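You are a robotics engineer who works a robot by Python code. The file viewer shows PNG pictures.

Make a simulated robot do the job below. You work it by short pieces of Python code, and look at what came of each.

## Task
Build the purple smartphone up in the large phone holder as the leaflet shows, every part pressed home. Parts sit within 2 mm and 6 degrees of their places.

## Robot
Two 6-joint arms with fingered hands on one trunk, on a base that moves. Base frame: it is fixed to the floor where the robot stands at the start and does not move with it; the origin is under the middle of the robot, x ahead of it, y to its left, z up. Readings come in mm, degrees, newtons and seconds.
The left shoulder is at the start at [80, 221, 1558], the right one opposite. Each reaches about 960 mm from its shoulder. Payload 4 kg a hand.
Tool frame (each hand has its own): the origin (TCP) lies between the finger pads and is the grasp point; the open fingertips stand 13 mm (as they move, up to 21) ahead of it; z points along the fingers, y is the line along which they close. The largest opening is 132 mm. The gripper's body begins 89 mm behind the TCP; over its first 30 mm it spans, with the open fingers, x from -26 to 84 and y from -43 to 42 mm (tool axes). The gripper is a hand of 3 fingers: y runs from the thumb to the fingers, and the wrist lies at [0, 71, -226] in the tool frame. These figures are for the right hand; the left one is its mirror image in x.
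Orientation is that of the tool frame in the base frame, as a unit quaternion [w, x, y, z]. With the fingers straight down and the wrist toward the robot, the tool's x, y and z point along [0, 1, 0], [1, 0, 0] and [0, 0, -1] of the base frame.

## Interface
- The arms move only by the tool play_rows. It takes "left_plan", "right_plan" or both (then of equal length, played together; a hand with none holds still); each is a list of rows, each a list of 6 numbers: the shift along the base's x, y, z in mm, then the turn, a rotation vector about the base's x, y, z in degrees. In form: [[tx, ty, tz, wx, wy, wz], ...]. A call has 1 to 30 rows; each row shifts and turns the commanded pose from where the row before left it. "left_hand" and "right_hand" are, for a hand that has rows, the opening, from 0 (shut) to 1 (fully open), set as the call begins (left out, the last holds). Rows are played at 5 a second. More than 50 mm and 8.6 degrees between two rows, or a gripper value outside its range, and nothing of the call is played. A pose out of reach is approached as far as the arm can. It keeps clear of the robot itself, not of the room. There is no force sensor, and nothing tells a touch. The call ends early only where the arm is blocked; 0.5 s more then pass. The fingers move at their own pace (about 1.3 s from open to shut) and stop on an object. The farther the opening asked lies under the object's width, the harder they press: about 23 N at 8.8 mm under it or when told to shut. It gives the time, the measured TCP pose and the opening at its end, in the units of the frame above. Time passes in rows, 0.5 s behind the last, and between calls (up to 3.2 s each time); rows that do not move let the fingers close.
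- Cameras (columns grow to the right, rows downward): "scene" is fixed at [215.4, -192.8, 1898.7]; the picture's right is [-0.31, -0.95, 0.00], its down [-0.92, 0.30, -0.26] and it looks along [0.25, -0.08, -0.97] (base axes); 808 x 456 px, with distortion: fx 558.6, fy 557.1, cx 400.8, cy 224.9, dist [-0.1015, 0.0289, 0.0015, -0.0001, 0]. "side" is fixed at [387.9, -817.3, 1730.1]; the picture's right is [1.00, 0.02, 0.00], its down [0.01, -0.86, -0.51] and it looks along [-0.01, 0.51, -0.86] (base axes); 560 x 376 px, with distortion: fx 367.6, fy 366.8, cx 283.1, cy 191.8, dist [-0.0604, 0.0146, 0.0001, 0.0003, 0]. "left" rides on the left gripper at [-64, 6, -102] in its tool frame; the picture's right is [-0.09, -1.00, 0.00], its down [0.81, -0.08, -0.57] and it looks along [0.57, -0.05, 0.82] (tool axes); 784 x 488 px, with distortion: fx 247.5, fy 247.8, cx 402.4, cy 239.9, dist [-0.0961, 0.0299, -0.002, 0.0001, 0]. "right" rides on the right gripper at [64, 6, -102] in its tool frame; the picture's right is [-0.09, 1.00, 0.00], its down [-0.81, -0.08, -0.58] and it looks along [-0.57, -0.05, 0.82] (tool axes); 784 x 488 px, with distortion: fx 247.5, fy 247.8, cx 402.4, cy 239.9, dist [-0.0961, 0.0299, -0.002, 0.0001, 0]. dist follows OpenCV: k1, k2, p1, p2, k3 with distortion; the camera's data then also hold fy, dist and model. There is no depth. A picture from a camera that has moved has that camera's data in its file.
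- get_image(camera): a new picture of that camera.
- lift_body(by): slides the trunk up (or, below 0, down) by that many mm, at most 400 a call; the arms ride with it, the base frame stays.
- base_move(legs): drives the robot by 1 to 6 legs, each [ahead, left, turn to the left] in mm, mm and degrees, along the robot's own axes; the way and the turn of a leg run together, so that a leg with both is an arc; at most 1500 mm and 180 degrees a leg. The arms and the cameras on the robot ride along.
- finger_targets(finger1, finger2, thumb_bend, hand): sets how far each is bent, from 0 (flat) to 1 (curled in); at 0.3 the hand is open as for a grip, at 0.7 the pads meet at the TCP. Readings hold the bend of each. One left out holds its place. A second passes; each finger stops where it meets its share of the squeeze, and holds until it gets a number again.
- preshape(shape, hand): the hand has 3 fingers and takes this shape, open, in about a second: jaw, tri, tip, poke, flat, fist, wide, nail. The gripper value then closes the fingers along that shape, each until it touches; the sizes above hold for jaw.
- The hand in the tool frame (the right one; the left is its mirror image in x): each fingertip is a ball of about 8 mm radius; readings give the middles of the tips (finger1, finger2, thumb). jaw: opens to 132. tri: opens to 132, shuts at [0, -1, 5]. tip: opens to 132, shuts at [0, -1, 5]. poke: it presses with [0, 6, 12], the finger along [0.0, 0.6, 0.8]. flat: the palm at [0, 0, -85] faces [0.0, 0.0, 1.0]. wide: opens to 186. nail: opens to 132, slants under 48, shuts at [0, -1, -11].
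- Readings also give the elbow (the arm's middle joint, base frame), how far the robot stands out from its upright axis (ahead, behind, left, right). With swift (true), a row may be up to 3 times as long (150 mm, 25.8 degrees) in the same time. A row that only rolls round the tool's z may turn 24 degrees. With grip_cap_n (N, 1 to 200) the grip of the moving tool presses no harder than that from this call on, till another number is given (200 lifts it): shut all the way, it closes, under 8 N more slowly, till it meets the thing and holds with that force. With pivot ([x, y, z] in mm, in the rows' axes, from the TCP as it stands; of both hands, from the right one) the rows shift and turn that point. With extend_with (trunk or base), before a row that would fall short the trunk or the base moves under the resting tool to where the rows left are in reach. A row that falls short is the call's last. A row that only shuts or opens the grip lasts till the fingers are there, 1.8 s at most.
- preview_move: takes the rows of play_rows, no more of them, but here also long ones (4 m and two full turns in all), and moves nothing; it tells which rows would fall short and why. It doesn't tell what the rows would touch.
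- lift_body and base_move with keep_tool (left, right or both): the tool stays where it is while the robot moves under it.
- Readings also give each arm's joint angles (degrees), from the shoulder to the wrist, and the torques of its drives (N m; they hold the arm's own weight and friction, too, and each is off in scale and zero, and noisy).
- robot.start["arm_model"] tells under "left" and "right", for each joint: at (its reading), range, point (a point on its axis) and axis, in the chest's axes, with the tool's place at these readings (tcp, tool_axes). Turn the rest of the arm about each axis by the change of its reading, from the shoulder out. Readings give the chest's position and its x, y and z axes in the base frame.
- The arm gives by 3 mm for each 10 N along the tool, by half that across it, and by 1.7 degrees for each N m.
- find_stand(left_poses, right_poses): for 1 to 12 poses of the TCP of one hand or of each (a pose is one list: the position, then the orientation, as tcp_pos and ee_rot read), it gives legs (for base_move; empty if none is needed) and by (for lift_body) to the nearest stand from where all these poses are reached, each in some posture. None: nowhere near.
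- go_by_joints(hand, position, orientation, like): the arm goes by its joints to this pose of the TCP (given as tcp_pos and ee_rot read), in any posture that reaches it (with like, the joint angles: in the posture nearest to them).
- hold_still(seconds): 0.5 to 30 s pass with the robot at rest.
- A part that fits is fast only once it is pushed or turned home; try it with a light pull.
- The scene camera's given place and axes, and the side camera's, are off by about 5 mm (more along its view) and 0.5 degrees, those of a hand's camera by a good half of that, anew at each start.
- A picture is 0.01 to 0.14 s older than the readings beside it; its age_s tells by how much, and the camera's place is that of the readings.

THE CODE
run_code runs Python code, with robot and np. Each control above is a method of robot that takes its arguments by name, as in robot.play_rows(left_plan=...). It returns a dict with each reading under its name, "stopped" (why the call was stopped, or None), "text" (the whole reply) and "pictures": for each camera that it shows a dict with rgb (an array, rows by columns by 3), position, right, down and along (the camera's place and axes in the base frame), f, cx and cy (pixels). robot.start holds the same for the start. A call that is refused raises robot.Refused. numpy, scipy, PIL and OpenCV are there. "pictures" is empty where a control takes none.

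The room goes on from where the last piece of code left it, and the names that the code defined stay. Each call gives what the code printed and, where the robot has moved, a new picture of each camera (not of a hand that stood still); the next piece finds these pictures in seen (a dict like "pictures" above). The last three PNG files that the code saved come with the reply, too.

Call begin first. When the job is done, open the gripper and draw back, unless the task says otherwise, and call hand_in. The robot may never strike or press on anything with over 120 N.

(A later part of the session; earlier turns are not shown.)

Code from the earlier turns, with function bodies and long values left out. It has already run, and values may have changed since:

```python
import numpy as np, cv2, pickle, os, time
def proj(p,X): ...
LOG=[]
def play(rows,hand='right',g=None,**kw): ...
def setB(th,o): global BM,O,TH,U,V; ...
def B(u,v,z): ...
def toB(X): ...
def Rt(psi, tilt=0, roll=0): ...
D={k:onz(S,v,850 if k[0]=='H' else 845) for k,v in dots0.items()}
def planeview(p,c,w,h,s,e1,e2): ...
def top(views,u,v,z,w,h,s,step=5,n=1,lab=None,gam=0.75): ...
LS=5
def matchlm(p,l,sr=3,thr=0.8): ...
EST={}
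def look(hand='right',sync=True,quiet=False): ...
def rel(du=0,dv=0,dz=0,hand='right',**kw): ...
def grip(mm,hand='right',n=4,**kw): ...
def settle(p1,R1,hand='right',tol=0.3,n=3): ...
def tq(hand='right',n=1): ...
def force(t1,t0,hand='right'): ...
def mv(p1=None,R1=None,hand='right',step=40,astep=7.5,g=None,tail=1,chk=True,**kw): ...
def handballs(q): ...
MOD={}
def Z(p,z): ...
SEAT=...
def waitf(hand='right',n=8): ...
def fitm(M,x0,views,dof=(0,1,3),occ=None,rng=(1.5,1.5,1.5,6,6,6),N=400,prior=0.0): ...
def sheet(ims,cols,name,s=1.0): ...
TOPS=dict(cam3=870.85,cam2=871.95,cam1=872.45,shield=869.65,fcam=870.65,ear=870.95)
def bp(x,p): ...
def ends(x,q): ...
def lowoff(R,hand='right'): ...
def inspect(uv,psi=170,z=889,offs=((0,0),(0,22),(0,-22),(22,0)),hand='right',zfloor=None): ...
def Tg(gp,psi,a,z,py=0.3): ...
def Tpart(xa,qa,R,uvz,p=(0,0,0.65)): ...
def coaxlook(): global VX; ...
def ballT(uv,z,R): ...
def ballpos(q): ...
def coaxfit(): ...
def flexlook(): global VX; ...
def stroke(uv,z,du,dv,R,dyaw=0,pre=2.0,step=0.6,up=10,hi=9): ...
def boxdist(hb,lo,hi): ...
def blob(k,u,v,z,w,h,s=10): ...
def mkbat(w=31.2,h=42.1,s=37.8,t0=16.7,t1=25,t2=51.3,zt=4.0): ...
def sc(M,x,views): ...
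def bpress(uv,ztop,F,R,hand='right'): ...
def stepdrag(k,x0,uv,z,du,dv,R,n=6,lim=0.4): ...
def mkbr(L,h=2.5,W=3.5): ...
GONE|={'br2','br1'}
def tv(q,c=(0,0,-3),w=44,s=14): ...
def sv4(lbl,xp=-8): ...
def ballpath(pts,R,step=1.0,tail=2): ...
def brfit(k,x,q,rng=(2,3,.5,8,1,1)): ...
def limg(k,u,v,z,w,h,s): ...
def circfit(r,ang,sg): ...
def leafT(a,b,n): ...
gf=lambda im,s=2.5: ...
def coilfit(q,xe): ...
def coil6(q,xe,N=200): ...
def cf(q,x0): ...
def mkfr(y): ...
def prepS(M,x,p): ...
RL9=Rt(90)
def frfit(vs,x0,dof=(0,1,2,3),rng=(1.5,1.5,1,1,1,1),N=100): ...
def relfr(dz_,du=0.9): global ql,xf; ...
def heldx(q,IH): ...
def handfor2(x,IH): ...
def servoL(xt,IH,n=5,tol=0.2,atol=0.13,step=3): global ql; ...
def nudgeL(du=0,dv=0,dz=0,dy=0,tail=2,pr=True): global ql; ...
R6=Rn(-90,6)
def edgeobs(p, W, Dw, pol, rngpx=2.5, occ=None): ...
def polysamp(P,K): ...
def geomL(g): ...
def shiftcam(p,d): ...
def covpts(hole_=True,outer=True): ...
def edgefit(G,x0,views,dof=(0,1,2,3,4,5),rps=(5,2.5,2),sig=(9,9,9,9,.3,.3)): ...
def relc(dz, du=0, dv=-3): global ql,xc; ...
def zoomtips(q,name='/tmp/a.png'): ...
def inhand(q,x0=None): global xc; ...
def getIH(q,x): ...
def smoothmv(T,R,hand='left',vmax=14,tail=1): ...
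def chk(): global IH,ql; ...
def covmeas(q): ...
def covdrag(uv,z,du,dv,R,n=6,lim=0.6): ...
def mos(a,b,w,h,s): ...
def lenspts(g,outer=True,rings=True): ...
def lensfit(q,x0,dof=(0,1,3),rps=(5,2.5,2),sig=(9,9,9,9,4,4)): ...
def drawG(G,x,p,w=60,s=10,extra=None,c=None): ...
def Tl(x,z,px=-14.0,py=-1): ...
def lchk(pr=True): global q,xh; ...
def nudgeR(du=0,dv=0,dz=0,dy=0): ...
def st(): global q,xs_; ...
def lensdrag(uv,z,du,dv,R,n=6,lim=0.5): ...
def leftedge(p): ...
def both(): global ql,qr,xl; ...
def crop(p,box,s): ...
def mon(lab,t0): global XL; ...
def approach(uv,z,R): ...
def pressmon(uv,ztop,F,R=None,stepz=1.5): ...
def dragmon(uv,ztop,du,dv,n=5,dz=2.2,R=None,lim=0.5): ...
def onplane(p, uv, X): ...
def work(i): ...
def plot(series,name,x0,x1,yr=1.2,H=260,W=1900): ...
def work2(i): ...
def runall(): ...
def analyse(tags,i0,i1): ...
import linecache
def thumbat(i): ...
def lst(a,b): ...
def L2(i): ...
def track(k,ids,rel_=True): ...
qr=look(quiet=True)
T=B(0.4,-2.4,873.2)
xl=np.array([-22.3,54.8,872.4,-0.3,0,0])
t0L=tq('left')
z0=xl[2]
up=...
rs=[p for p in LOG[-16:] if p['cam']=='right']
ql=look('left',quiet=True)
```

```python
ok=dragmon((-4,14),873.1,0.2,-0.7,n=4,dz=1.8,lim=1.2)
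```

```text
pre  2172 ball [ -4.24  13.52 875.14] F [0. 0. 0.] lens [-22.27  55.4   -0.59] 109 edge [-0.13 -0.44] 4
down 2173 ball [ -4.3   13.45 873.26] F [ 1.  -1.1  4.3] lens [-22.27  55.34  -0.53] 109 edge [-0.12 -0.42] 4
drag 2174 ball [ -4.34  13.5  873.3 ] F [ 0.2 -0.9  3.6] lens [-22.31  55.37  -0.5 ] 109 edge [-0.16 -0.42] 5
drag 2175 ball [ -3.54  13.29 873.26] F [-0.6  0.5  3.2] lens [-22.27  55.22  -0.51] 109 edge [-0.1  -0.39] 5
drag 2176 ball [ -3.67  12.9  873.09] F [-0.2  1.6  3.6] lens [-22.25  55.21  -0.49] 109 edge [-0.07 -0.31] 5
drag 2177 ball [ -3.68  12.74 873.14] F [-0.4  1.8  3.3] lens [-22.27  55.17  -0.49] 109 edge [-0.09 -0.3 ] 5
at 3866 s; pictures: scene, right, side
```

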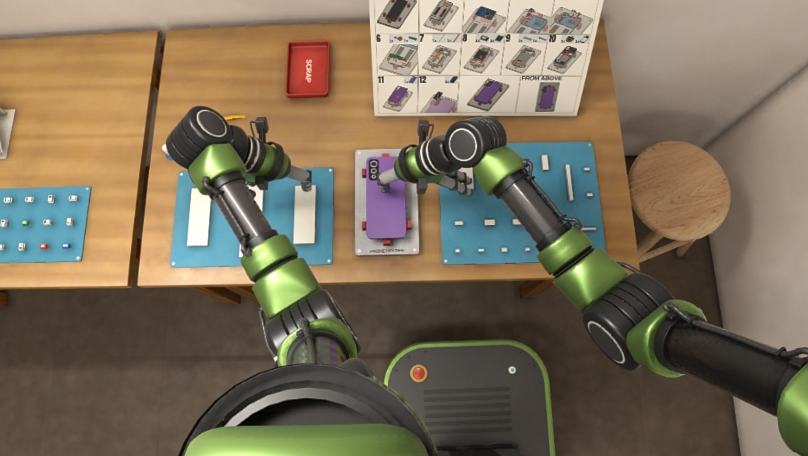

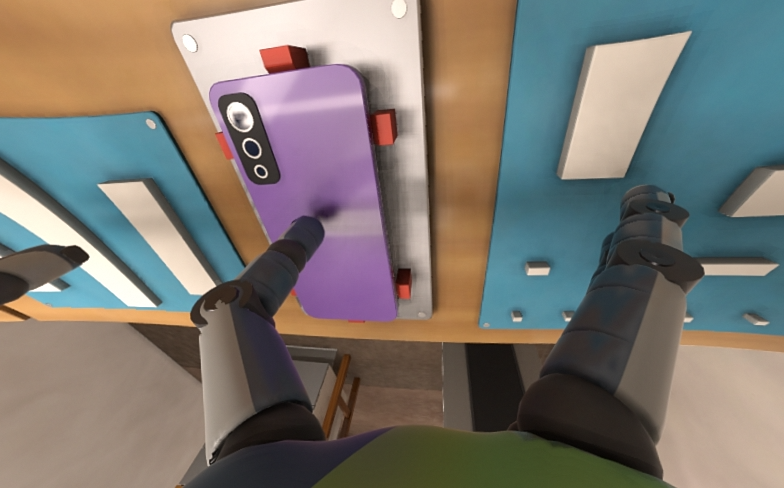

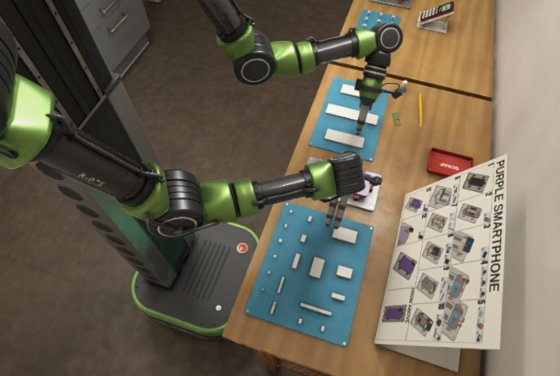

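```python
def framegrip(cap=2.5,z=873.2):
    global ql,qr,t0L,xl
    T=B(0.4,-2.4,z)
    if EST['left'][0][2]>890 or toB(EST['left'][0])[0]<-50:
        mv(T+[0,0,32],RL9,'left',step=30,tail=2); ql=look('left',quiet=True); grip(84,'left',n=4,grip_cap_n=cap)
        mv(T+[0,0,9],RL9,'left',step=8,tail=2); ql=look('left',quiet=True)
    settle(T,RL9,'left',tol=0.45); t0L=tq('left'); both()
    grip(0,'left',n=10,grip_cap_n=cap); waitf('left'); t0L=tq('left'); both()
def pulltest(n=3,Fl=2.6):
    z0=xl[2]; up=0; ok=True
    for i in range(n):
        rel(0,0,0.8,'left',step=0.4,tail=2); up+=0.8; both()
        if xl[2]>z0+0.5: print('RISES'); ok=False; break
        if force(tq('left'),t0L,'left')[2]<-Fl: break
    rel(0,0,-up,'left',step=0.6,tail=2); both(); return ok
rel(0,0,8,step=8); mv(B(165,-10,905),Rt(-90),step=30,tail=2); qr=look(quiet=True)
framegrip(); ok=pulltest()
```

```text
settle l 2183 T [  0.48  -1.91 873.81] err [0.08 0.49 0.61] rot [-0.07  0.21 -0.27] n 8 it 2
T [  0.48  -1.91 873.82] 7 gap 84.0 lens [-22.56  55.17 872.57  -0.54] (173, 0.78) F [0. 0. 0.]
jaw 72.2 [[-12.4, 44.0, 5.1], [11.8, 43.8, 5.0], [0.1, -45.0, 4.3]] [0.48, 0.48, 0.48]
T [  0.46  -1.95 873.76] 8 gap 72.2 lens [-22.28  55.12 872.53  -0.57] (175, 0.78) F [0. 0. 0.]
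T [  0.47  -1.94 873.77] 8 gap 72.2 lens [-22.3   55.12 872.46  -0.58] (175, 0.79) F [-0.3  0.2 -0.1]
T [  0.43  -2.84 874.82] 7 gap 72.2 lens [-22.31  54.47 873.02  -0.72] (175, 0.8) F [-0.   0.9 -0.3]
T [  0.16  -2.41 876.05] 7 gap 72.2 lens [-22.51  54.79 873.81  -0.86] (165, 0.75) F [ 0.5  0.6 -0.3]
RISES
T [  0.07  -2.72 874.06] 7 gap 72.2 lens [-22.6   54.41 872.58  -0.56] (175, 0.81) F [0.8 0.3 0.3]
at 3881 s; pictures: scene, right, left, side
```

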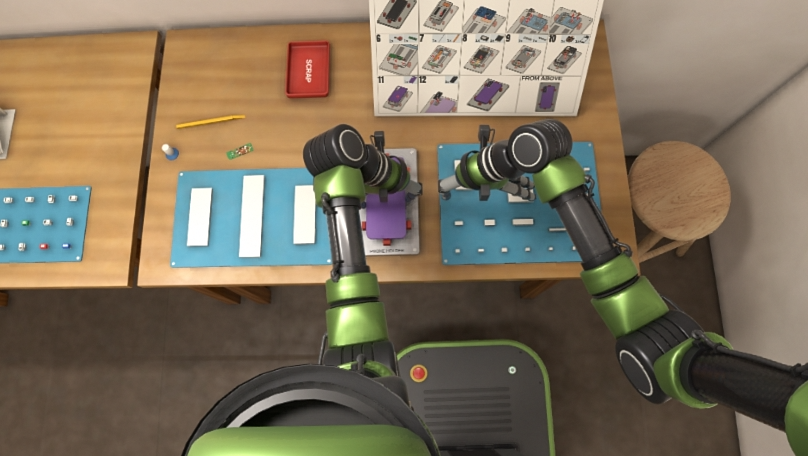

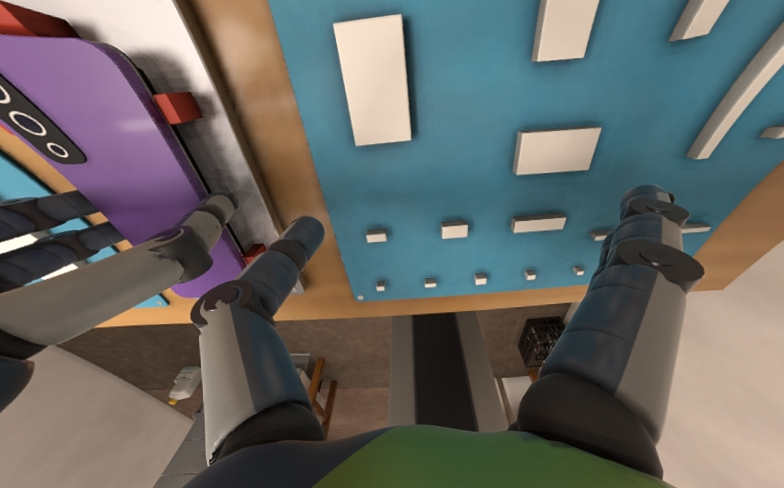

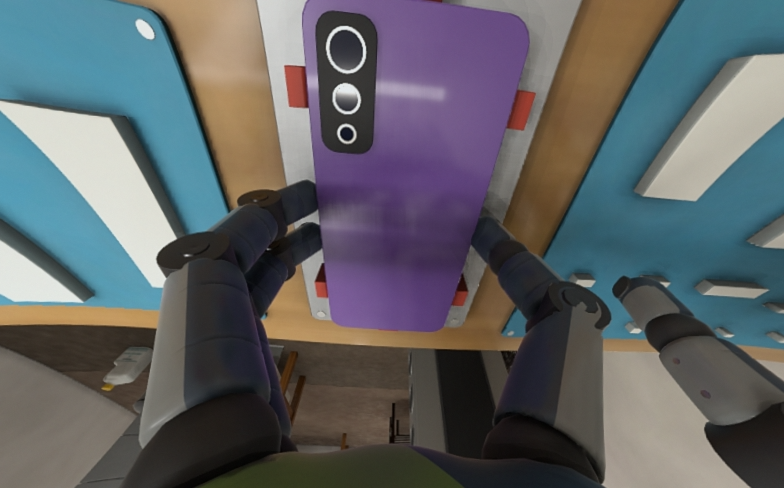

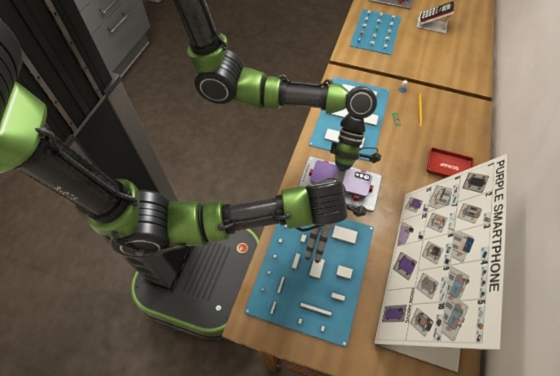

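```python
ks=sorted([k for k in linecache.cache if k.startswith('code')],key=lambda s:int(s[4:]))
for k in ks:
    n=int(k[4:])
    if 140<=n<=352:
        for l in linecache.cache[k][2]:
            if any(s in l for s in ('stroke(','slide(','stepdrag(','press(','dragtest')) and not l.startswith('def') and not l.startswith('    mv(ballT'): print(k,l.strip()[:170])
print(TOPS)
```

```text
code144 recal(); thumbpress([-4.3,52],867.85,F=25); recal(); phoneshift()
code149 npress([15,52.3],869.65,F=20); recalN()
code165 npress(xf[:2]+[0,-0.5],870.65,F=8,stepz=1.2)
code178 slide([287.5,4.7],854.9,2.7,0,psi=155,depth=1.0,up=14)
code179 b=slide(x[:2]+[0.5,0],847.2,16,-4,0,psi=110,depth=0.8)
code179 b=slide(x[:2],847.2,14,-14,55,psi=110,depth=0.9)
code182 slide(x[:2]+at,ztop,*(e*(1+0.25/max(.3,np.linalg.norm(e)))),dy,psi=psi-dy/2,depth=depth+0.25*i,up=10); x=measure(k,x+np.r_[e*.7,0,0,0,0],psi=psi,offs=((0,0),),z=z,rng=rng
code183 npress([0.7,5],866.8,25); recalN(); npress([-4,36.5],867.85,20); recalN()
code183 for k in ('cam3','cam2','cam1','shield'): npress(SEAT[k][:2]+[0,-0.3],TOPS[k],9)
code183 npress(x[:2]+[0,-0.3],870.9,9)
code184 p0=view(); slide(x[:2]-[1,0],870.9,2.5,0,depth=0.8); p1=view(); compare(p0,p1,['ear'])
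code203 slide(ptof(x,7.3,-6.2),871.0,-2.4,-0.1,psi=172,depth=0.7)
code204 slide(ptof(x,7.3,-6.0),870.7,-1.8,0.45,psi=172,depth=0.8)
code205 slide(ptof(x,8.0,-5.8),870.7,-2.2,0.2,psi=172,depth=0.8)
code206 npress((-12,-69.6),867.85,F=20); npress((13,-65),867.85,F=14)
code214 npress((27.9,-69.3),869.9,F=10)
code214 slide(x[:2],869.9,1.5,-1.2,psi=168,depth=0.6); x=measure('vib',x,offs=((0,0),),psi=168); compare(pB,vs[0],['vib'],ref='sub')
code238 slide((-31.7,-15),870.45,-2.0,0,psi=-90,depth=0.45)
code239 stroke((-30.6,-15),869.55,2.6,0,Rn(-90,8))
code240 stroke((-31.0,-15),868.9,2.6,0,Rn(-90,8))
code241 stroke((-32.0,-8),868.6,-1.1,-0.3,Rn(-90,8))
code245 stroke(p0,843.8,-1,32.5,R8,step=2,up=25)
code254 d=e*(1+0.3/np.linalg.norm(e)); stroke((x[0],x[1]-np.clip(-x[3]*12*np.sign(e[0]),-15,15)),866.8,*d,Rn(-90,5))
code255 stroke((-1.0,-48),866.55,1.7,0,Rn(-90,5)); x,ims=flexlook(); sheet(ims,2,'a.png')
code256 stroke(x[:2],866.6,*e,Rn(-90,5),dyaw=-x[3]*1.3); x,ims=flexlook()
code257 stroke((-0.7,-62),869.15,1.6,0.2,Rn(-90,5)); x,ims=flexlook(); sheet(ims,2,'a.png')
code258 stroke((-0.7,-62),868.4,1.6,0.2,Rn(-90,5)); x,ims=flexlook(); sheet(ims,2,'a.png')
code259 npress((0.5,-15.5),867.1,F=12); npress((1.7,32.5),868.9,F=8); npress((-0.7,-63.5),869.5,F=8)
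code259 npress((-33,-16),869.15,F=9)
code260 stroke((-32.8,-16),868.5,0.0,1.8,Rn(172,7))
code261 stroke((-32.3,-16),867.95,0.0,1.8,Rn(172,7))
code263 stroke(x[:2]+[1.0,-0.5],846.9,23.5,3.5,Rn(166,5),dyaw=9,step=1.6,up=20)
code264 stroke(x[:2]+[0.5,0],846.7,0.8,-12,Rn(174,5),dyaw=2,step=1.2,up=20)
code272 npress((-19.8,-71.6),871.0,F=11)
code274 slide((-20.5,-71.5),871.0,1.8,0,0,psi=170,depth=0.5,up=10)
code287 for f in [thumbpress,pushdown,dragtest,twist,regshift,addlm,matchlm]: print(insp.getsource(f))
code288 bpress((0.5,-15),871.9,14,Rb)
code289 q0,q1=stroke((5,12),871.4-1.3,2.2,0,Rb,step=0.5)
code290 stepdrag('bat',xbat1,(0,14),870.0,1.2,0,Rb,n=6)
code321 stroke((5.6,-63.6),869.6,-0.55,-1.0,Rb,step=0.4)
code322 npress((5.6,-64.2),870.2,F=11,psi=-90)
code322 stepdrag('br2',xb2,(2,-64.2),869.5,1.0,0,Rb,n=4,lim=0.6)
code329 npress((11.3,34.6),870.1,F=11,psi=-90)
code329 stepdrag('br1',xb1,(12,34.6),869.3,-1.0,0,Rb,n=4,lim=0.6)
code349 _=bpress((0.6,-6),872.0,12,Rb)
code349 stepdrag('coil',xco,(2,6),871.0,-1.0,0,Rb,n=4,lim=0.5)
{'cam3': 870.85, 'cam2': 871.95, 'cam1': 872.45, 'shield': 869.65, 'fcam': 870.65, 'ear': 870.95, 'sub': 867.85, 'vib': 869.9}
at 3881 s; pictures: none, as the robot has not moved
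```

```python
grip(0,'left',n=5,grip_cap_n=5); ql=look('left',quiet=True); t0L=tq('left'); both()
rel(0,0,4,'left',step=0.7,tail=1); xl[2]+=3; both()
rel(0,0,22,'left',step=4,tail=2); ql=look('left'); qr=look(quiet=True)
smoothmv(B(-200,10,900),RL9,'left',vmax=14,tail=2); ql=look('left')
xc=edgefit(covpts(False),np.r_[toB(ql['T'])+[0,2.4,-1.6],0,0,0],[ql],sig=(9,9,9,9,3,3)); print(np.round(xc,2),edgefit.q,np.round(toB(ql['T'])-xc[:3],2))
```

```text
T [  0.2   -2.69 874.11] 7 gap 71.3 lens [-22.64  54.43 872.55  -0.56] (175, 0.81) F [0. 0. 0.]
T [  0.39  -2.39 877.22] 7 gap 71.3 lens [-22.75  54.72 875.54  -0.66] (162, 0.73) F [-1.6  0.3 -0.2]
look l 2201 T [  0.78  -2.67 899.27] dev [ 0.57  0.01 -0.84] rot [-0.09  0.07 -0.03] n 2 sz 0.21
look l 2203 T [-200.12   10.79  899.19] dev [-0.12  0.79 -0.81] rot [-0.13  0.12 -0.22] n 4 sz 0.24
[-200.61   12.95  897.54   -0.26   -0.63   -0.1 ] (66, 0.32) [ 0.49 -2.16  1.65]
at 3891 s; pictures: scene, left, side
```

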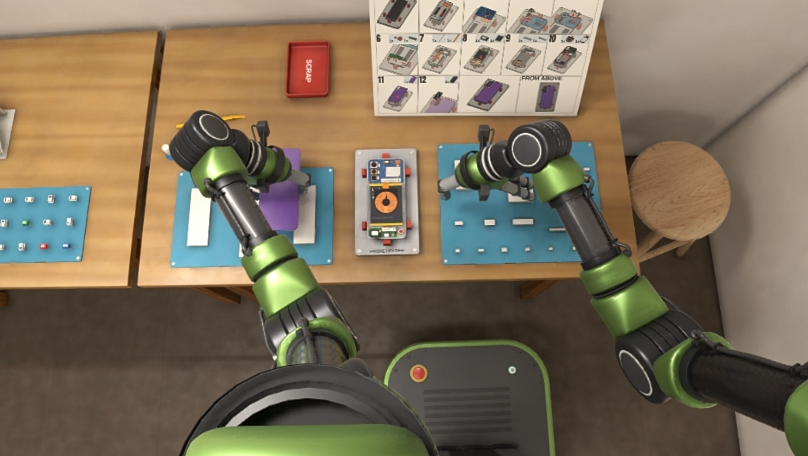

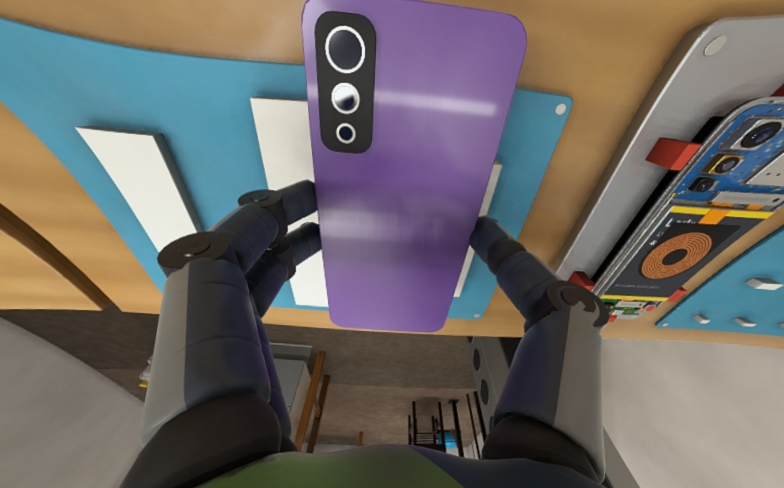

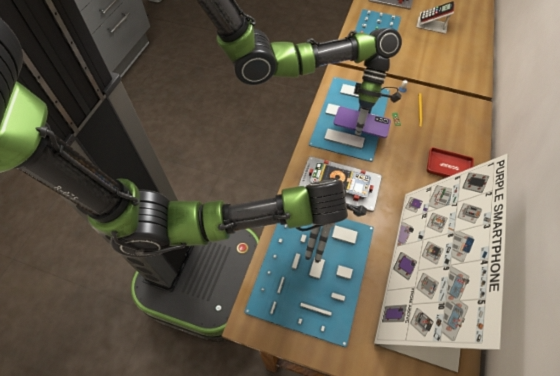

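```python
IHc=getIH(ql,xc); xc_hold=xc.copy()
smoothmv(*handfor2([-263.7,-25,864,0,0,0],IHc),hand='left',vmax=8,tail=1); ql=look('left',quiet=True)
for t in ('board','cam3f','camS','shieldT','earS','botS','coilS'): pass
vI=inspect((0,50),psi=-90,z=890,offs=((0,0),(0,-15),(-15,0)))+inspect((0,-15),psi=-90,z=890,offs=((0,0),))+inspect((0,-66),psi=-90,z=890,offs=((0,0),(0,-15)))
print([(p['id'],p['n']) for p in vI])
for k in ('cam1','cam2','cam3','shield','fcam','ear','br1'):
    x=fitm(MOD[k],np.r_[SEAT[k][:3],0,0,0],vI[:3],occ='own',rng=(.8,.8,.5,3,1,1),N=40); print(k,np.round(x[:2]-SEAT[k][:2],2),round(x[3],1),fitm.score)
for k in ('bat','coil'):
    x=fitm(MOD[k],np.r_[SEAT[k][:3],0,0,0],vI[2:5],occ='own',rng=(.8,.8,.5,1,1,1),N=40); print(k,np.round(x[:2]-SEAT[k][:2],2),round(x[3],1),fitm.score)
for k in ('spk','vib','br2'):
    x=fitm(MOD[k],np.r_[SEAT[k][:3],0,0,0],vI[4:],occ='own',rng=(.8,.8,.5,3,1,1),N=40); print(k,np.round(x[:2]-SEAT[k][:2],2),round(x[3],1),fitm.score)
sheet([top(vI[0],0,52,868.5,84,64,18,step=5)],1,'/tmp/a.png'); sheet([top(vI[4],0,-64,868.5,84,44,18,step=5)],1,'/tmp/b.png')
```

```text
[(2205, 8), (2206, 9), (2207, 8), (2208, 8), (2209, 13), (2210, 11)]
cam1 [-0.15  0.15] 0.1 (0.88, 351)
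cam2 [-0.21 -0.15] 1.0 (0.71, 314)
cam3 [0.02 0.29] -1.1 (0.86, 251)
shield [0.05 0.  ] -1.1 (1.18, 192)
fcam [0.01 0.22] -1.8 (0.6, 170)
ear [-0.19 -0.13] 0.1 (0.79, 188)
br1 [ 0.07 -0.07] -0.0 (0.71, 408)
bat [-0.29  0.19] 0.2 (0.61, 296)
coil [-0.25 -0.39] 0.5 (0.5, 512)
spk [ 0.17 -0.13] -0.6 (0.78, 316)
vib [-0.04  0.06] -1.5 (0.76, 192)
br2 [ 0.04 -0.35] 0.3 (0.71, 252)
at 3902 s; pictures: scene, right, left, side, a.png, b.png
```

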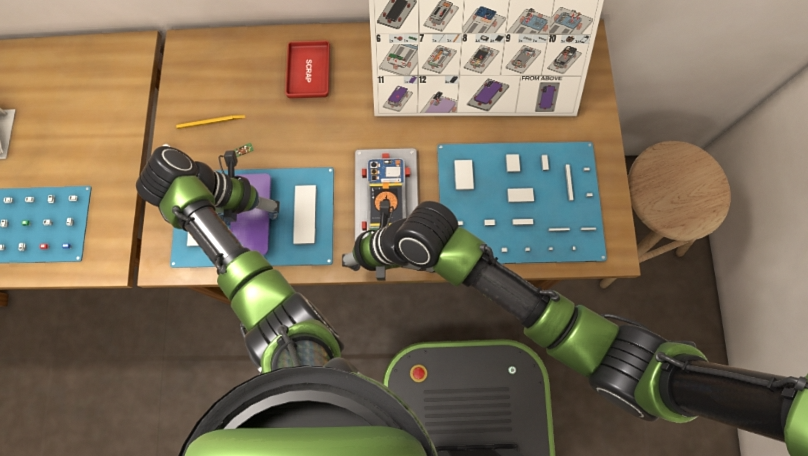

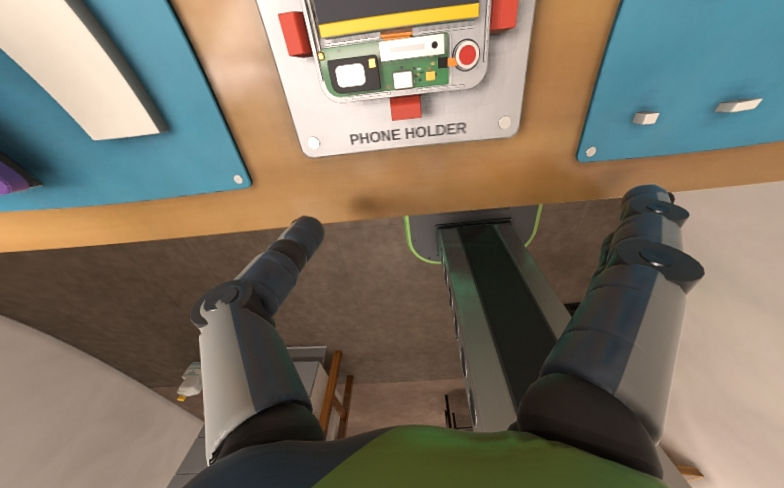

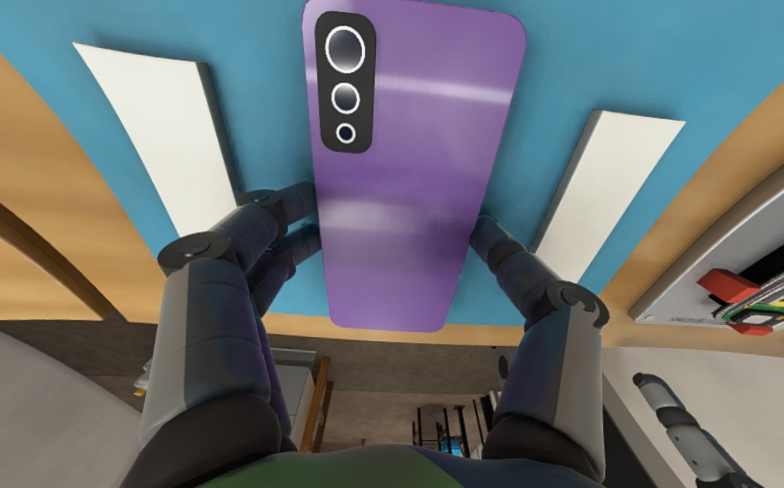

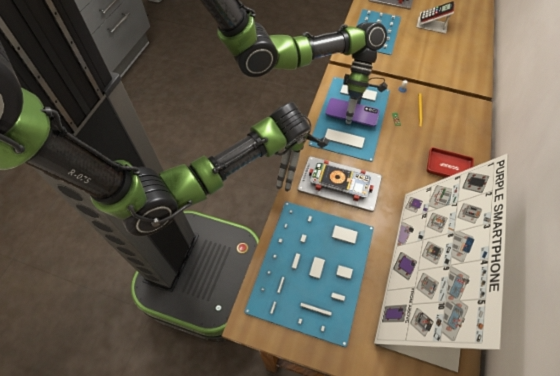

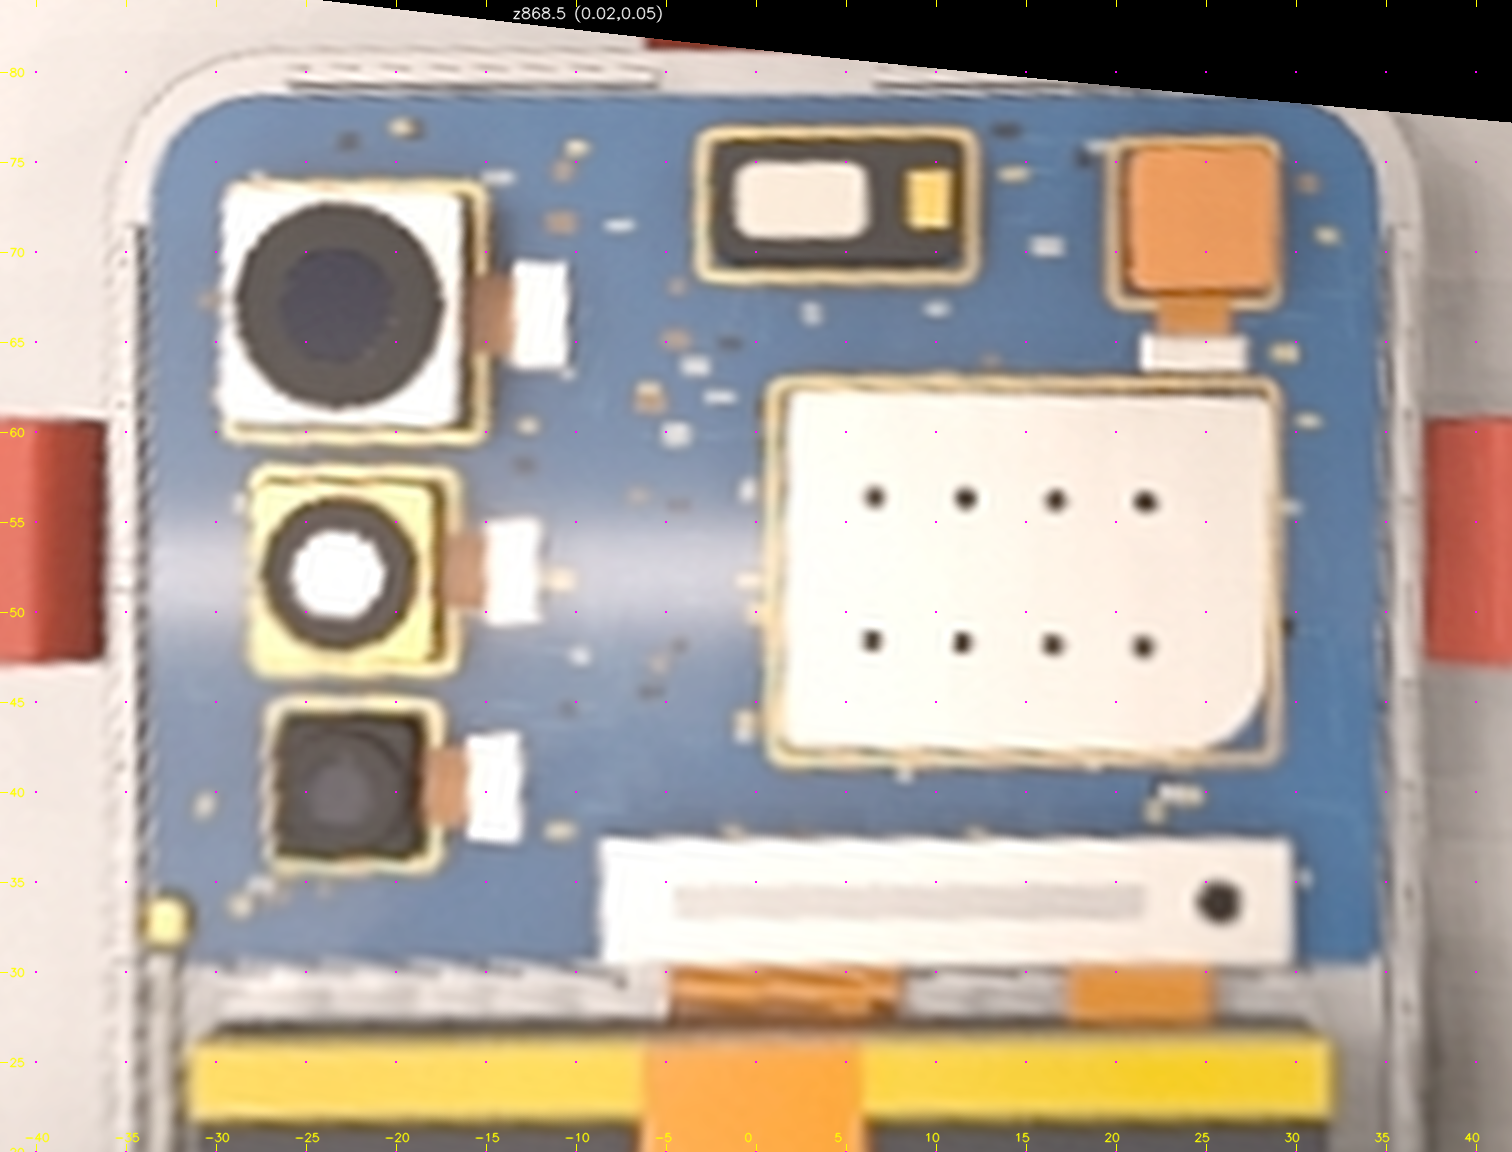

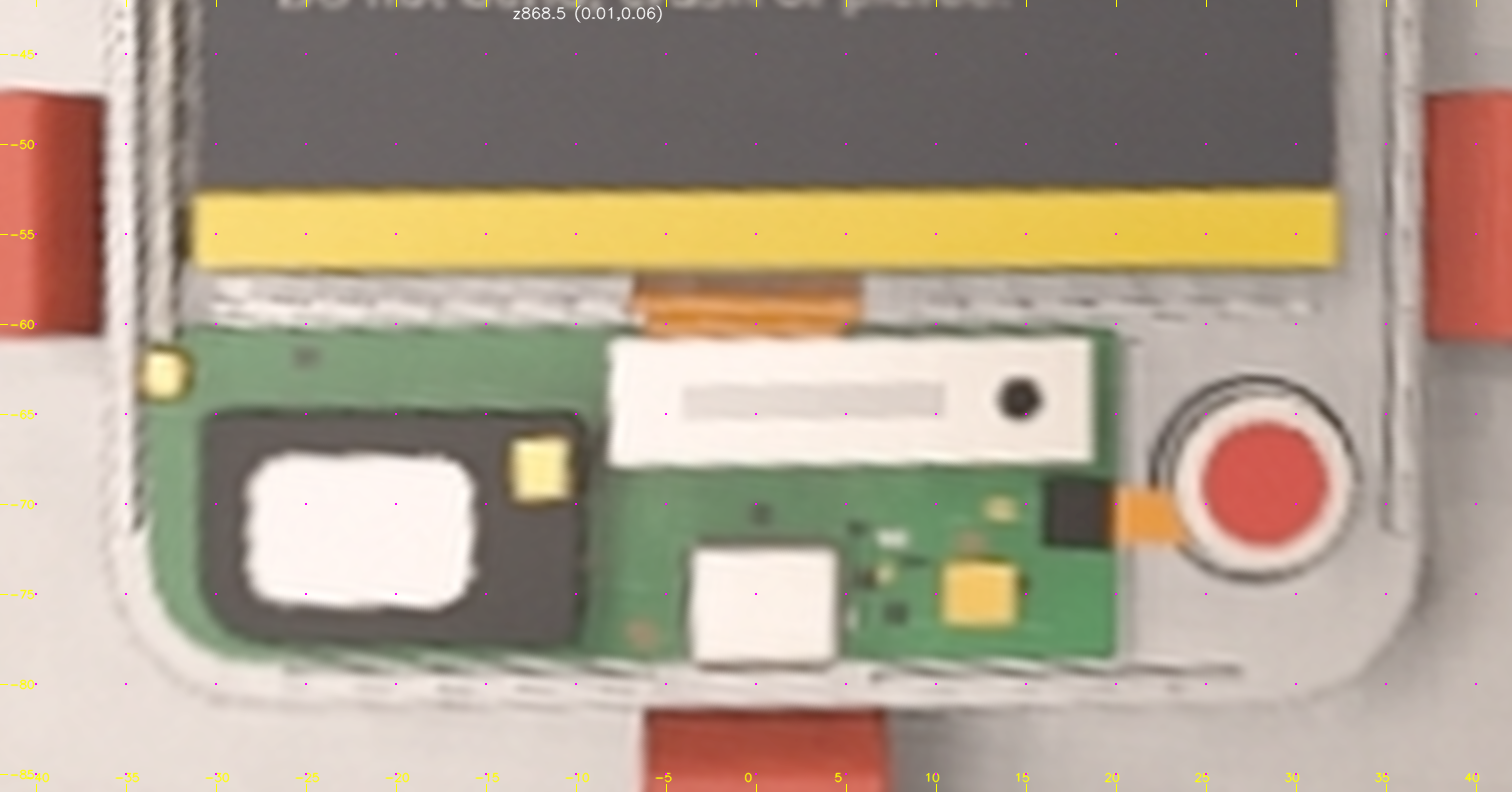

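```python
GRP={
 'board':[(-4.5,62.5,867.9),(-9.5,73.5,867.9),(15.5,72,867.9),(23.5,39.7,867.9),(-11,38,867.9),(-7,47,867.9),(30,62.5,867.9),(-29,35,867.9),(6.5,66.6,867.9),(-21,76.5,867.9)],
 'shield':[(9,56.3,869.65),(19,56.2,869.65),(9,48.3,869.65),(19,48.2,869.65),(27,61.5,869.65)],
 'cam1':[(-12,66.5,868.8),(-17.5,72,871.5)],'cam2':[(-13.5,52.3,868.8)],'cam3':[(-14.5,40.3,868.8)],
 'fcam':[(24.4,64.6,868.8),(27.5,74.5,870.6)],'ear':[(9.3,73,870.9)],
 'br1':[(25.7,33.9,870.1),(28.5,36.3,870.1),(-7.5,36.3,870.1)],
 'flex':[(7.5,28.8,868.5),(-4.5,28.8,868.5),(5.3,-59,868.5),(-6.3,-59,868.5)],
 'bat':[(31,24,871.3),(-30.5,24,871.3),(31,-55,871.3),(-30,-55,871.3),(-23,14,871.3),(-15,-42,871.3),(8,-42,871.3)],
 'coil':[(6,24,872),(-5,24,872),(6,17.5,872),(8,-11,872),(21,-11,872),(0.6,9,872)],
 'sub':[(12.4,-75,868.4),(7.5,-72.5,867.9),(13.5,-70.3,867.9),(3.5,-73.3,870),(-25,-61.8,867.9)],
 'br2':[(14.6,-64.2,870.1),(17.8,-61.7,870.1)],'spk':[(-12,-68,871.1),(-16.5,-74.5,871.1)],'vib':[(18,-70.5,868.6),(30.5,-69,869.9)],
 'coax':[(-32.8,32.8,869.2),(-32.8,-62.7,869.2)]}
POSTS=[(47.3,61,868),(47.3,47,868),(-46.3,61,868),(-46.3,47,868),(7.6,91.5,868),(-6.3,91.5,868),(47.3,-60.5,868),(47.3,-47,868),(-46.3,-47,868),(7.6,-91.5,868)]
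def hidden(p,X,m=4.0):
    occ=handballs(p); d=X-p['position']; d=d/np.linalg.norm(d); c=occ[:,:3]-p['position']; h=np.sqrt(np.maximum((c**2).sum(1)-(c@d)**2,0))
    uv=np.ravel(proj(p,X)); return (h<occ[:,3]+m).any() or not(8<uv[0]<776 and 8<uv[1]<420)
def mklm(p,X,hw):
    im,r=planeview(p,X,2*hw+1/LS,2*hw+1/LS,LS,U,V)
    return None if r.min()<0.7 else dict(tag='t',X=np.array(X,float),T=cv2.GaussianBlur(im,(0,0),LS*0.25),e1=U.copy(),e2=V.copy(),hw=hw)
def mkref(p,groups):
    ref={}
    for g_ in groups:
        L=[mklm(p,B(*X),2.6) for X in GRP[g_] if not hidden(p,B(*X),2.0)]; ref[g_]=[l for l in L if l]
    L=[mklm(p,B(*X),3) for X in POSTS if not hidden(p,B(*X),6)]+[mklm(p,X,4.5) for k,X in D.items() if k[0]=='H' and not hidden(p,X,8)]
    ref['hold']=[l for l in L if l]; return ref
def offs(p,ref):
    O={}
    for g_,L in ref.items():
        o=[]
        for l in L:
            m=matchlm(p,l,2.2,0.8)
            if m is not None: o.append(np.r_[toB(l['X'])[:2],onplane(p,m,l['X'])])
        O[g_]=np.array(o).reshape(-1,4)
    H=O.pop('hold'); out={}
    for g_,o in O.items():
        if not len(o): out[g_]=None; continue
        if len(H):
            w=1/(400+((H[None,:,:2]-o[:,None,:2])**2).sum(2)); h=(w@H[:,2:])/w.sum(1,keepdims=True)
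        else: h=0
        out[g_]=np.median(o[:,2:]-h,0)
    return out,len(H)
def fmt(o): return ' '.join('%s(%s)'%(k,'--' if v is None else '%+.2f,%+.2f'%tuple(v)) for k,v in o.items())
def test(k,uv,ztop,du,dv,groups,n=6,Fn=2.6,lim=0.55,R=None):
    R=R6 if R is None else R
    if EST['right'][0][2]<890: rel(dz=891-EST['right'][0][2],step=8,tail=0,chk=False)
    mv(Z(ballT(uv,ztop,R),891),R,step=25,tail=1); look(quiet=True); mv(ballT(uv,ztop+6,R),R,step=5,tail=1); look(quiet=True)
    for i in range(2): mv(ballT(uv,ztop+2,R),R,step=3,tail=2); q0=look(quiet=True)
    t0=tq(); ref=mkref(q0,groups); print(k,{g_:len(v) for g_,v in ref.items()}); T0=EST['right'][0].copy()
    def m(lab):
        q=look(sync=False,quiet=True); F=force(tq(),t0); o,nh=offs(q,ref); print(' ',lab,ballpos(q),np.round(F,1),fmt(o),nh); return F,o
    rel(0,0,-2.4,step=0.8,tail=2,chk=False); F=force(tq(),t0)
    for i in range(6):
        if F[2]>=Fn: break
        rel(0,0,-0.5,step=0.5,tail=2,chk=False); F=force(tq(),t0)
    m('down'); ok=True
    for i in range(n):
        rel(du,dv,0,step=0.5,tail=1,chk=False); F,o=m('drag')
        if any(v is not None and np.abs(v).max()>lim for v in o.values()): print('  MOVES'); ok=False; break
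    rel(dz=T0[2]-EST['right'][0][2],step=1.2,tail=0,chk=False); mv(T0,None,step=3,tail=2,chk=False); m('after'); rel(dz=8,step=8,tail=0,chk=False); return ok
for t in ('board','cam3f','camS','shieldT','earS','botS','coilS'): GONE.add(t)
ok=test('shield',(9,47),869.65,0.7,0,['shield','board','bat'])
```

```text
shield {'shield': 4, 'board': 7, 'bat': 2, 'hold': 9}
  down [  9.27  46.56 869.53] [ 0.7 -0.5  3.1] shield(-0.01,-0.00) board(+0.00,+0.01) bat(+0.08,-0.11) 9
  drag [  9.33  46.54 869.47] [ 0.2 -0.2  2.9] shield(+0.00,+0.05) board(+0.02,+0.02) bat(+0.16,-0.10) 9
  drag [ 10.13  46.55 869.27] [-0.5  0.1  2.8] shield(+0.02,+0.02) board(+0.03,-0.01) bat(+0.26,-0.02) 9
  drag [ 10.98  46.4  869.34] [-0.9  0.1  1.1] shield(-0.01,+0.05) board(-0.02,+0.02) bat(-0.41,-0.06) 9
  drag [ 11.06  46.4  869.39] [ 0.1 -0.2  1.5] shield(-0.03,+0.02) board(-0.02,+0.02) bat(-0.22,-0.04) 9
  drag [ 11.84  46.46 869.25] [-0.4 -0.2  2.4] shield(+0.06,+0.03) board(+0.01,+0.02) bat(-0.49,-0.03) 9
  drag [ 13.1  46.5 869.4] [-0.5 -0.   1. ] shield(+0.10,+0.09) board(+0.00,+0.03) bat(-0.11,-0.08) 9
  after [  9.17  46.41 871.6 ] [ 0.7 -0.4  0.9] shield(+0.00,-0.05) board(+0.03,-0.02) bat(-0.66,+0.00) 9
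at 3915 s; pictures: scene, right, side
```

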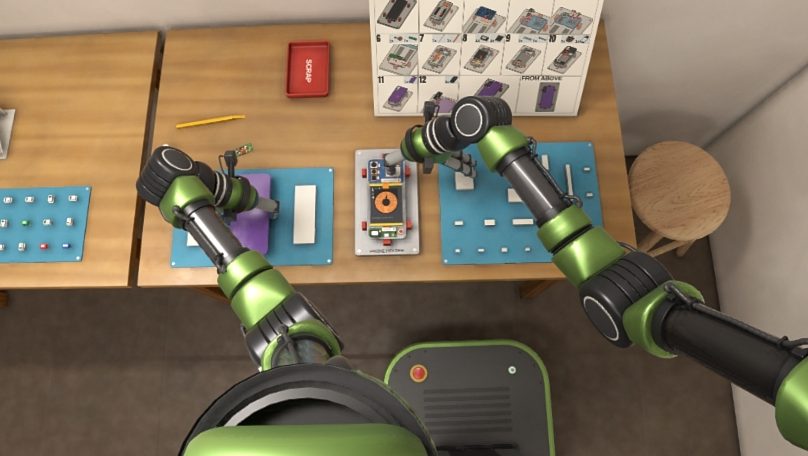

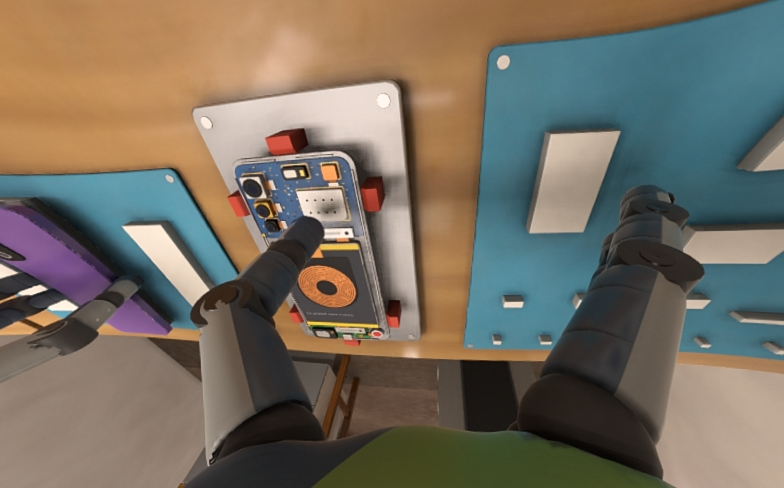

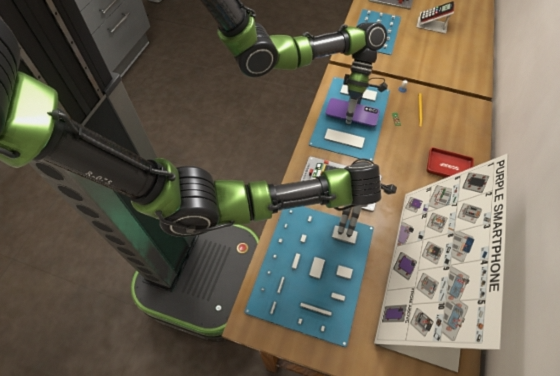

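```python
ok=test('cam1',(-22.3,65),872.45,0,0.7,['cam1','board'],n=6)
if ok: ok=test('cam2',(-20.7,52.2),871.95,-0.7,0,['cam2','board'],n=5)
if ok: ok=test('cam3',(-22.2,41.3),871.2,0,-0.7,['cam3','cam2','board'],n=6)
```

```text
cam1 {'cam1': 2, 'board': 10, 'hold': 6}
  down [-22.75  65.24 872.56] [-0.  -0.5  3.6] cam1(+0.14,+0.06) board(-0.06,+0.02) 6
  drag [-22.77  65.27 872.52] [ 0.1 -0.7  3.8] cam1(+0.10,+0.04) board(-0.03,+0.04) 6
  drag [-22.83  65.34 872.53] [ 0.1 -2.   4.5] cam1(+0.05,+0.16) board(+0.01,+0.05) 6
  drag [-22.82  65.37 872.51] [ 0.1 -2.1  4.6] cam1(+0.10,+0.16) board(+0.00,+0.05) 6
  drag [-22.95  66.4  872.57] [-0.4 -2.   3.8] cam1(+0.03,-0.02) board(-0.04,+0.03) 6
  drag [-22.83  66.56 872.55] [-0.3 -2.   3.6] cam1(+0.05,+0.00) board(-0.07,-0.01) 6
  drag [-22.38  67.44 872.25] [-1.6 -1.7  2.9] cam1(+0.17,+0.48) board(-0.03,+0.42) 6
  after [-21.99  65.22 874.8 ] [ 0.2  0.1 -0.1] cam1(-0.08,+0.34) board(+0.06,+0.37) 6
cam2 {'cam2': 0, 'board': 9, 'hold': 8}
  down [-21.19  52.63 872.25] [ 0.4 -0.5  3.1] cam2(--) board(+0.07,+0.01) 8
  drag [-21.67  52.64 872.27] [ 1.6 -0.8  4. ] cam2(--) board(-0.06,+0.01) 8
  drag [-22.02  52.68 872.26] [ 0.8 -0.6  3.2] cam2(--) board(-0.11,+0.02) 8
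  drag [-22.76  52.7  872.22] [ 0.8 -0.4  2.7] cam2(--) board(-0.20,+0.03) 8
  drag [-23.32  52.75 872.33] [ 1.2 -0.5  3.2] cam2(--) board(-0.23,+0.02) 8
  drag [-24.03  52.8  872.32] [ 1.4 -0.5  3.5] cam2(--) board(-0.19,-0.00) 8
  after [-21.14  52.69 874.06] [-0.3  0.   0.1] cam2(--) board(-0.22,-0.02) 8
cam3 {'cam3': 0, 'cam2': 1, 'board': 9, 'hold': 10}
  down [-22.1   40.87 871.6 ] [0.1 1.1 3.4] cam3(--) cam2(-0.20,-0.09) board(-0.15,-0.10) 10
  drag [-22.16  40.87 871.57] [-0.2  1.2  3.3] cam3(--) cam2(-0.20,-0.07) board(-0.15,-0.09) 10
  drag [-22.17  40.89 871.56] [-0.1  1.1  3.3] cam3(--) cam2(-0.25,-0.06) board(-0.18,-0.10) 10
  drag [-22.23  39.99 871.45] [-0.1  1.6  3.6] cam3(--) cam2(-0.25,-0.36) board(-0.17,-0.28) 10
  drag [-22.23  39.99 871.45] [-0.3  1.9  3.4] cam3(--) cam2(-0.28,-0.38) board(-0.17,-0.30) 10
  drag [-22.38  39.07 871.51] [-0.3  1.8  3.8] cam3(--) cam2(-0.25,-0.59) board(-0.18,-0.34) 10
  MOVES
  after [-22.15  41.11 873.3 ] [ 0.  -0.2  0.1] cam3(--) cam2(-0.15,-0.37) board(-0.15,-0.42) 10
at 3956 s; pictures: scene, right, side
```

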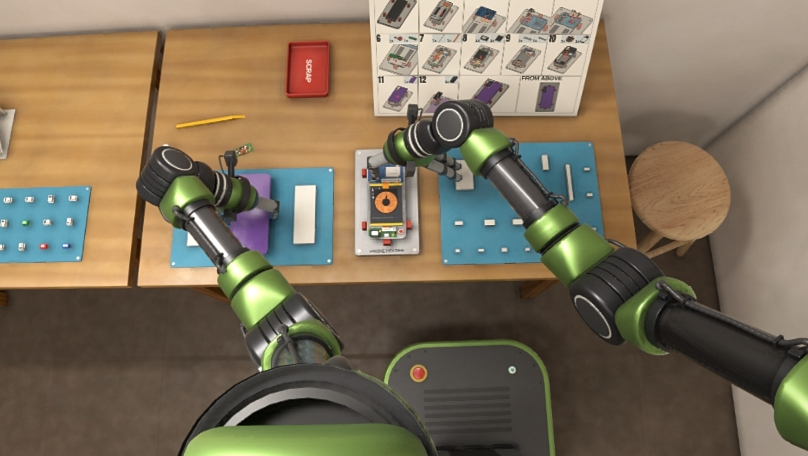

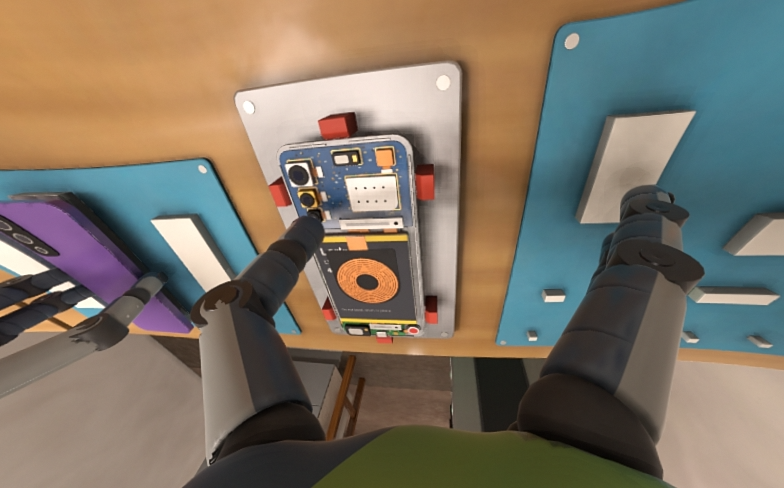

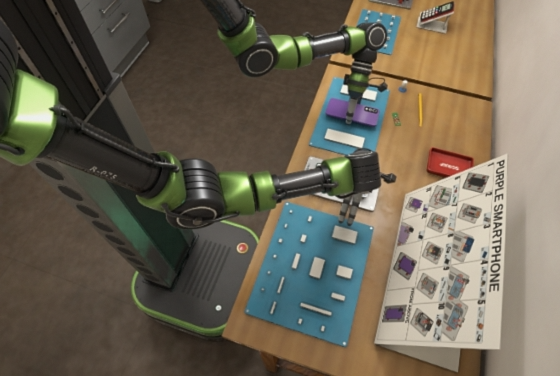

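```python
GRP['bat']=[(-23,14,871.3),(-22,6,871.3),(-15,-42,871.3),(8,-42,871.3),(-22,-42,871.3),(31.5,-57,871.3),(31.5,26,871.3)]
def softpress(k,uv,ztop,F,groups,R=None,stepz=0.8):
    R=R6 if R is None else R
    if EST['right'][0][2]<890: rel(dz=891-EST['right'][0][2],step=8,tail=0,chk=False)
    mv(Z(ballT(uv,ztop,R),891),R,step=25,tail=1); look(quiet=True); mv(ballT(uv,ztop+7,R),R,step=5,tail=2); look(quiet=True); mv(ballT(uv,ztop+7,R),R,step=5,tail=2); look(quiet=True)
    for i in range(2): mv(ballT(uv,ztop+2,R),R,step=2,tail=2); q0=look(quiet=True)
    t0=tq(); ref=mkref(q0,groups); print(k,ballpos(q0),{g_:len(v) for g_,v in ref.items()}); T0=EST['right'][0].copy()
    def m(lab):
        q=look(sync=False,quiet=True); Fm=force(tq(),t0); o,nh=offs(q,ref); print(' ',lab,ballpos(q),np.round(Fm,1),fmt(o),nh); return Fm,o
    for i in range(14):
        rel(0,0,-(2.2 if i==0 else stepz),step=0.8,tail=2,chk=False)
        if m('load')[0][2]>=F: break
    play([[0]*6]*3); m('hold')
    mv(T0,None,step=0.8,tail=2,chk=False); m('after'); rel(dz=9,step=5,tail=0,chk=False)
softpress('board',(-5.4,45.5),867.85,7,['board','shield','br1','coil'])
```

```text
board [ -5.97  45.85 870.28] {'board': 7, 'shield': 5, 'br1': 2, 'coil': 6, 'hold': 10}
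  load [ -5.23  45.84 868.47] [-0.3 -0.1  0.8] board(+0.01,-0.02) shield(+0.01,-0.03) br1(-0.01,-0.03) coil(-0.09,-0.07) 10
  load [ -5.2   45.89 868.19] [-0.2 -0.   1.5] board(+0.09,+0.03) shield(+0.04,+0.04) br1(-0.04,-0.05) coil(-0.08,-0.01) 10
  load [ -5.33  45.94 867.59] [-0.8  0.3  1.6] board(+0.09,+0.08) shield(+0.12,+0.13) br1(+0.02,+0.02) coil(-0.05,+0.02) 10
  load [ -5.52  46.03 867.4 ] [-0.1 -0.4  3.2] board(+0.07,+0.10) shield(+0.08,+0.14) br1(+0.04,-0.08) coil(-0.08,-0.02) 10
  load [ -5.6   45.87 867.36] [-0.4  0.6  3.6] board(-0.01,+0.10) shield(-0.01,+0.10) br1(-0.03,-0.04) coil(-0.08,-0.01) 10
  load [ -5.74  45.95 867.48] [-0.1 -0.3  4.8] board(+0.36,+0.07) shield(+0.30,+0.02) br1(+0.02,-0.05) coil(-0.07,-0.05) 10
  load [ -6.02  46.   867.46] [ 0.7 -1.2  6.9] board(+0.37,+0.09) shield(+0.34,+0.06) br1(-0.03,-0.00) coil(-0.08,-0.09) 10
  load [ -6.09  45.99 867.45] [ 0.4 -1.2  6.7] board(+0.35,+0.06) shield(+0.35,+0.06) br1(-0.03,-0.01) coil(-0.10,-0.03) 10
  load [ -6.29  46.05 867.42] [ 0.9 -1.8  8.8] board(+0.35,+0.05) shield(+0.35,+0.08) br1(-0.01,+0.04) coil(-0.10,-0.03) 10
  hold [ -6.31  46.06 867.46] [ 0.9 -1.9  9. ] board(+0.37,+0.04) shield(+0.34,+0.08) br1(-0.01,+0.02) coil(-0.11,-0.02) 10
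  after [ -5.44  45.44 870.77] [-1.1  0.6 -1.1] board(+0.38,+0.05) shield(+0.34,+0.02) br1(-0.01,-0.04) coil(-0.02,-0.02) 10
at 3972 s; pictures: scene, right, side
```

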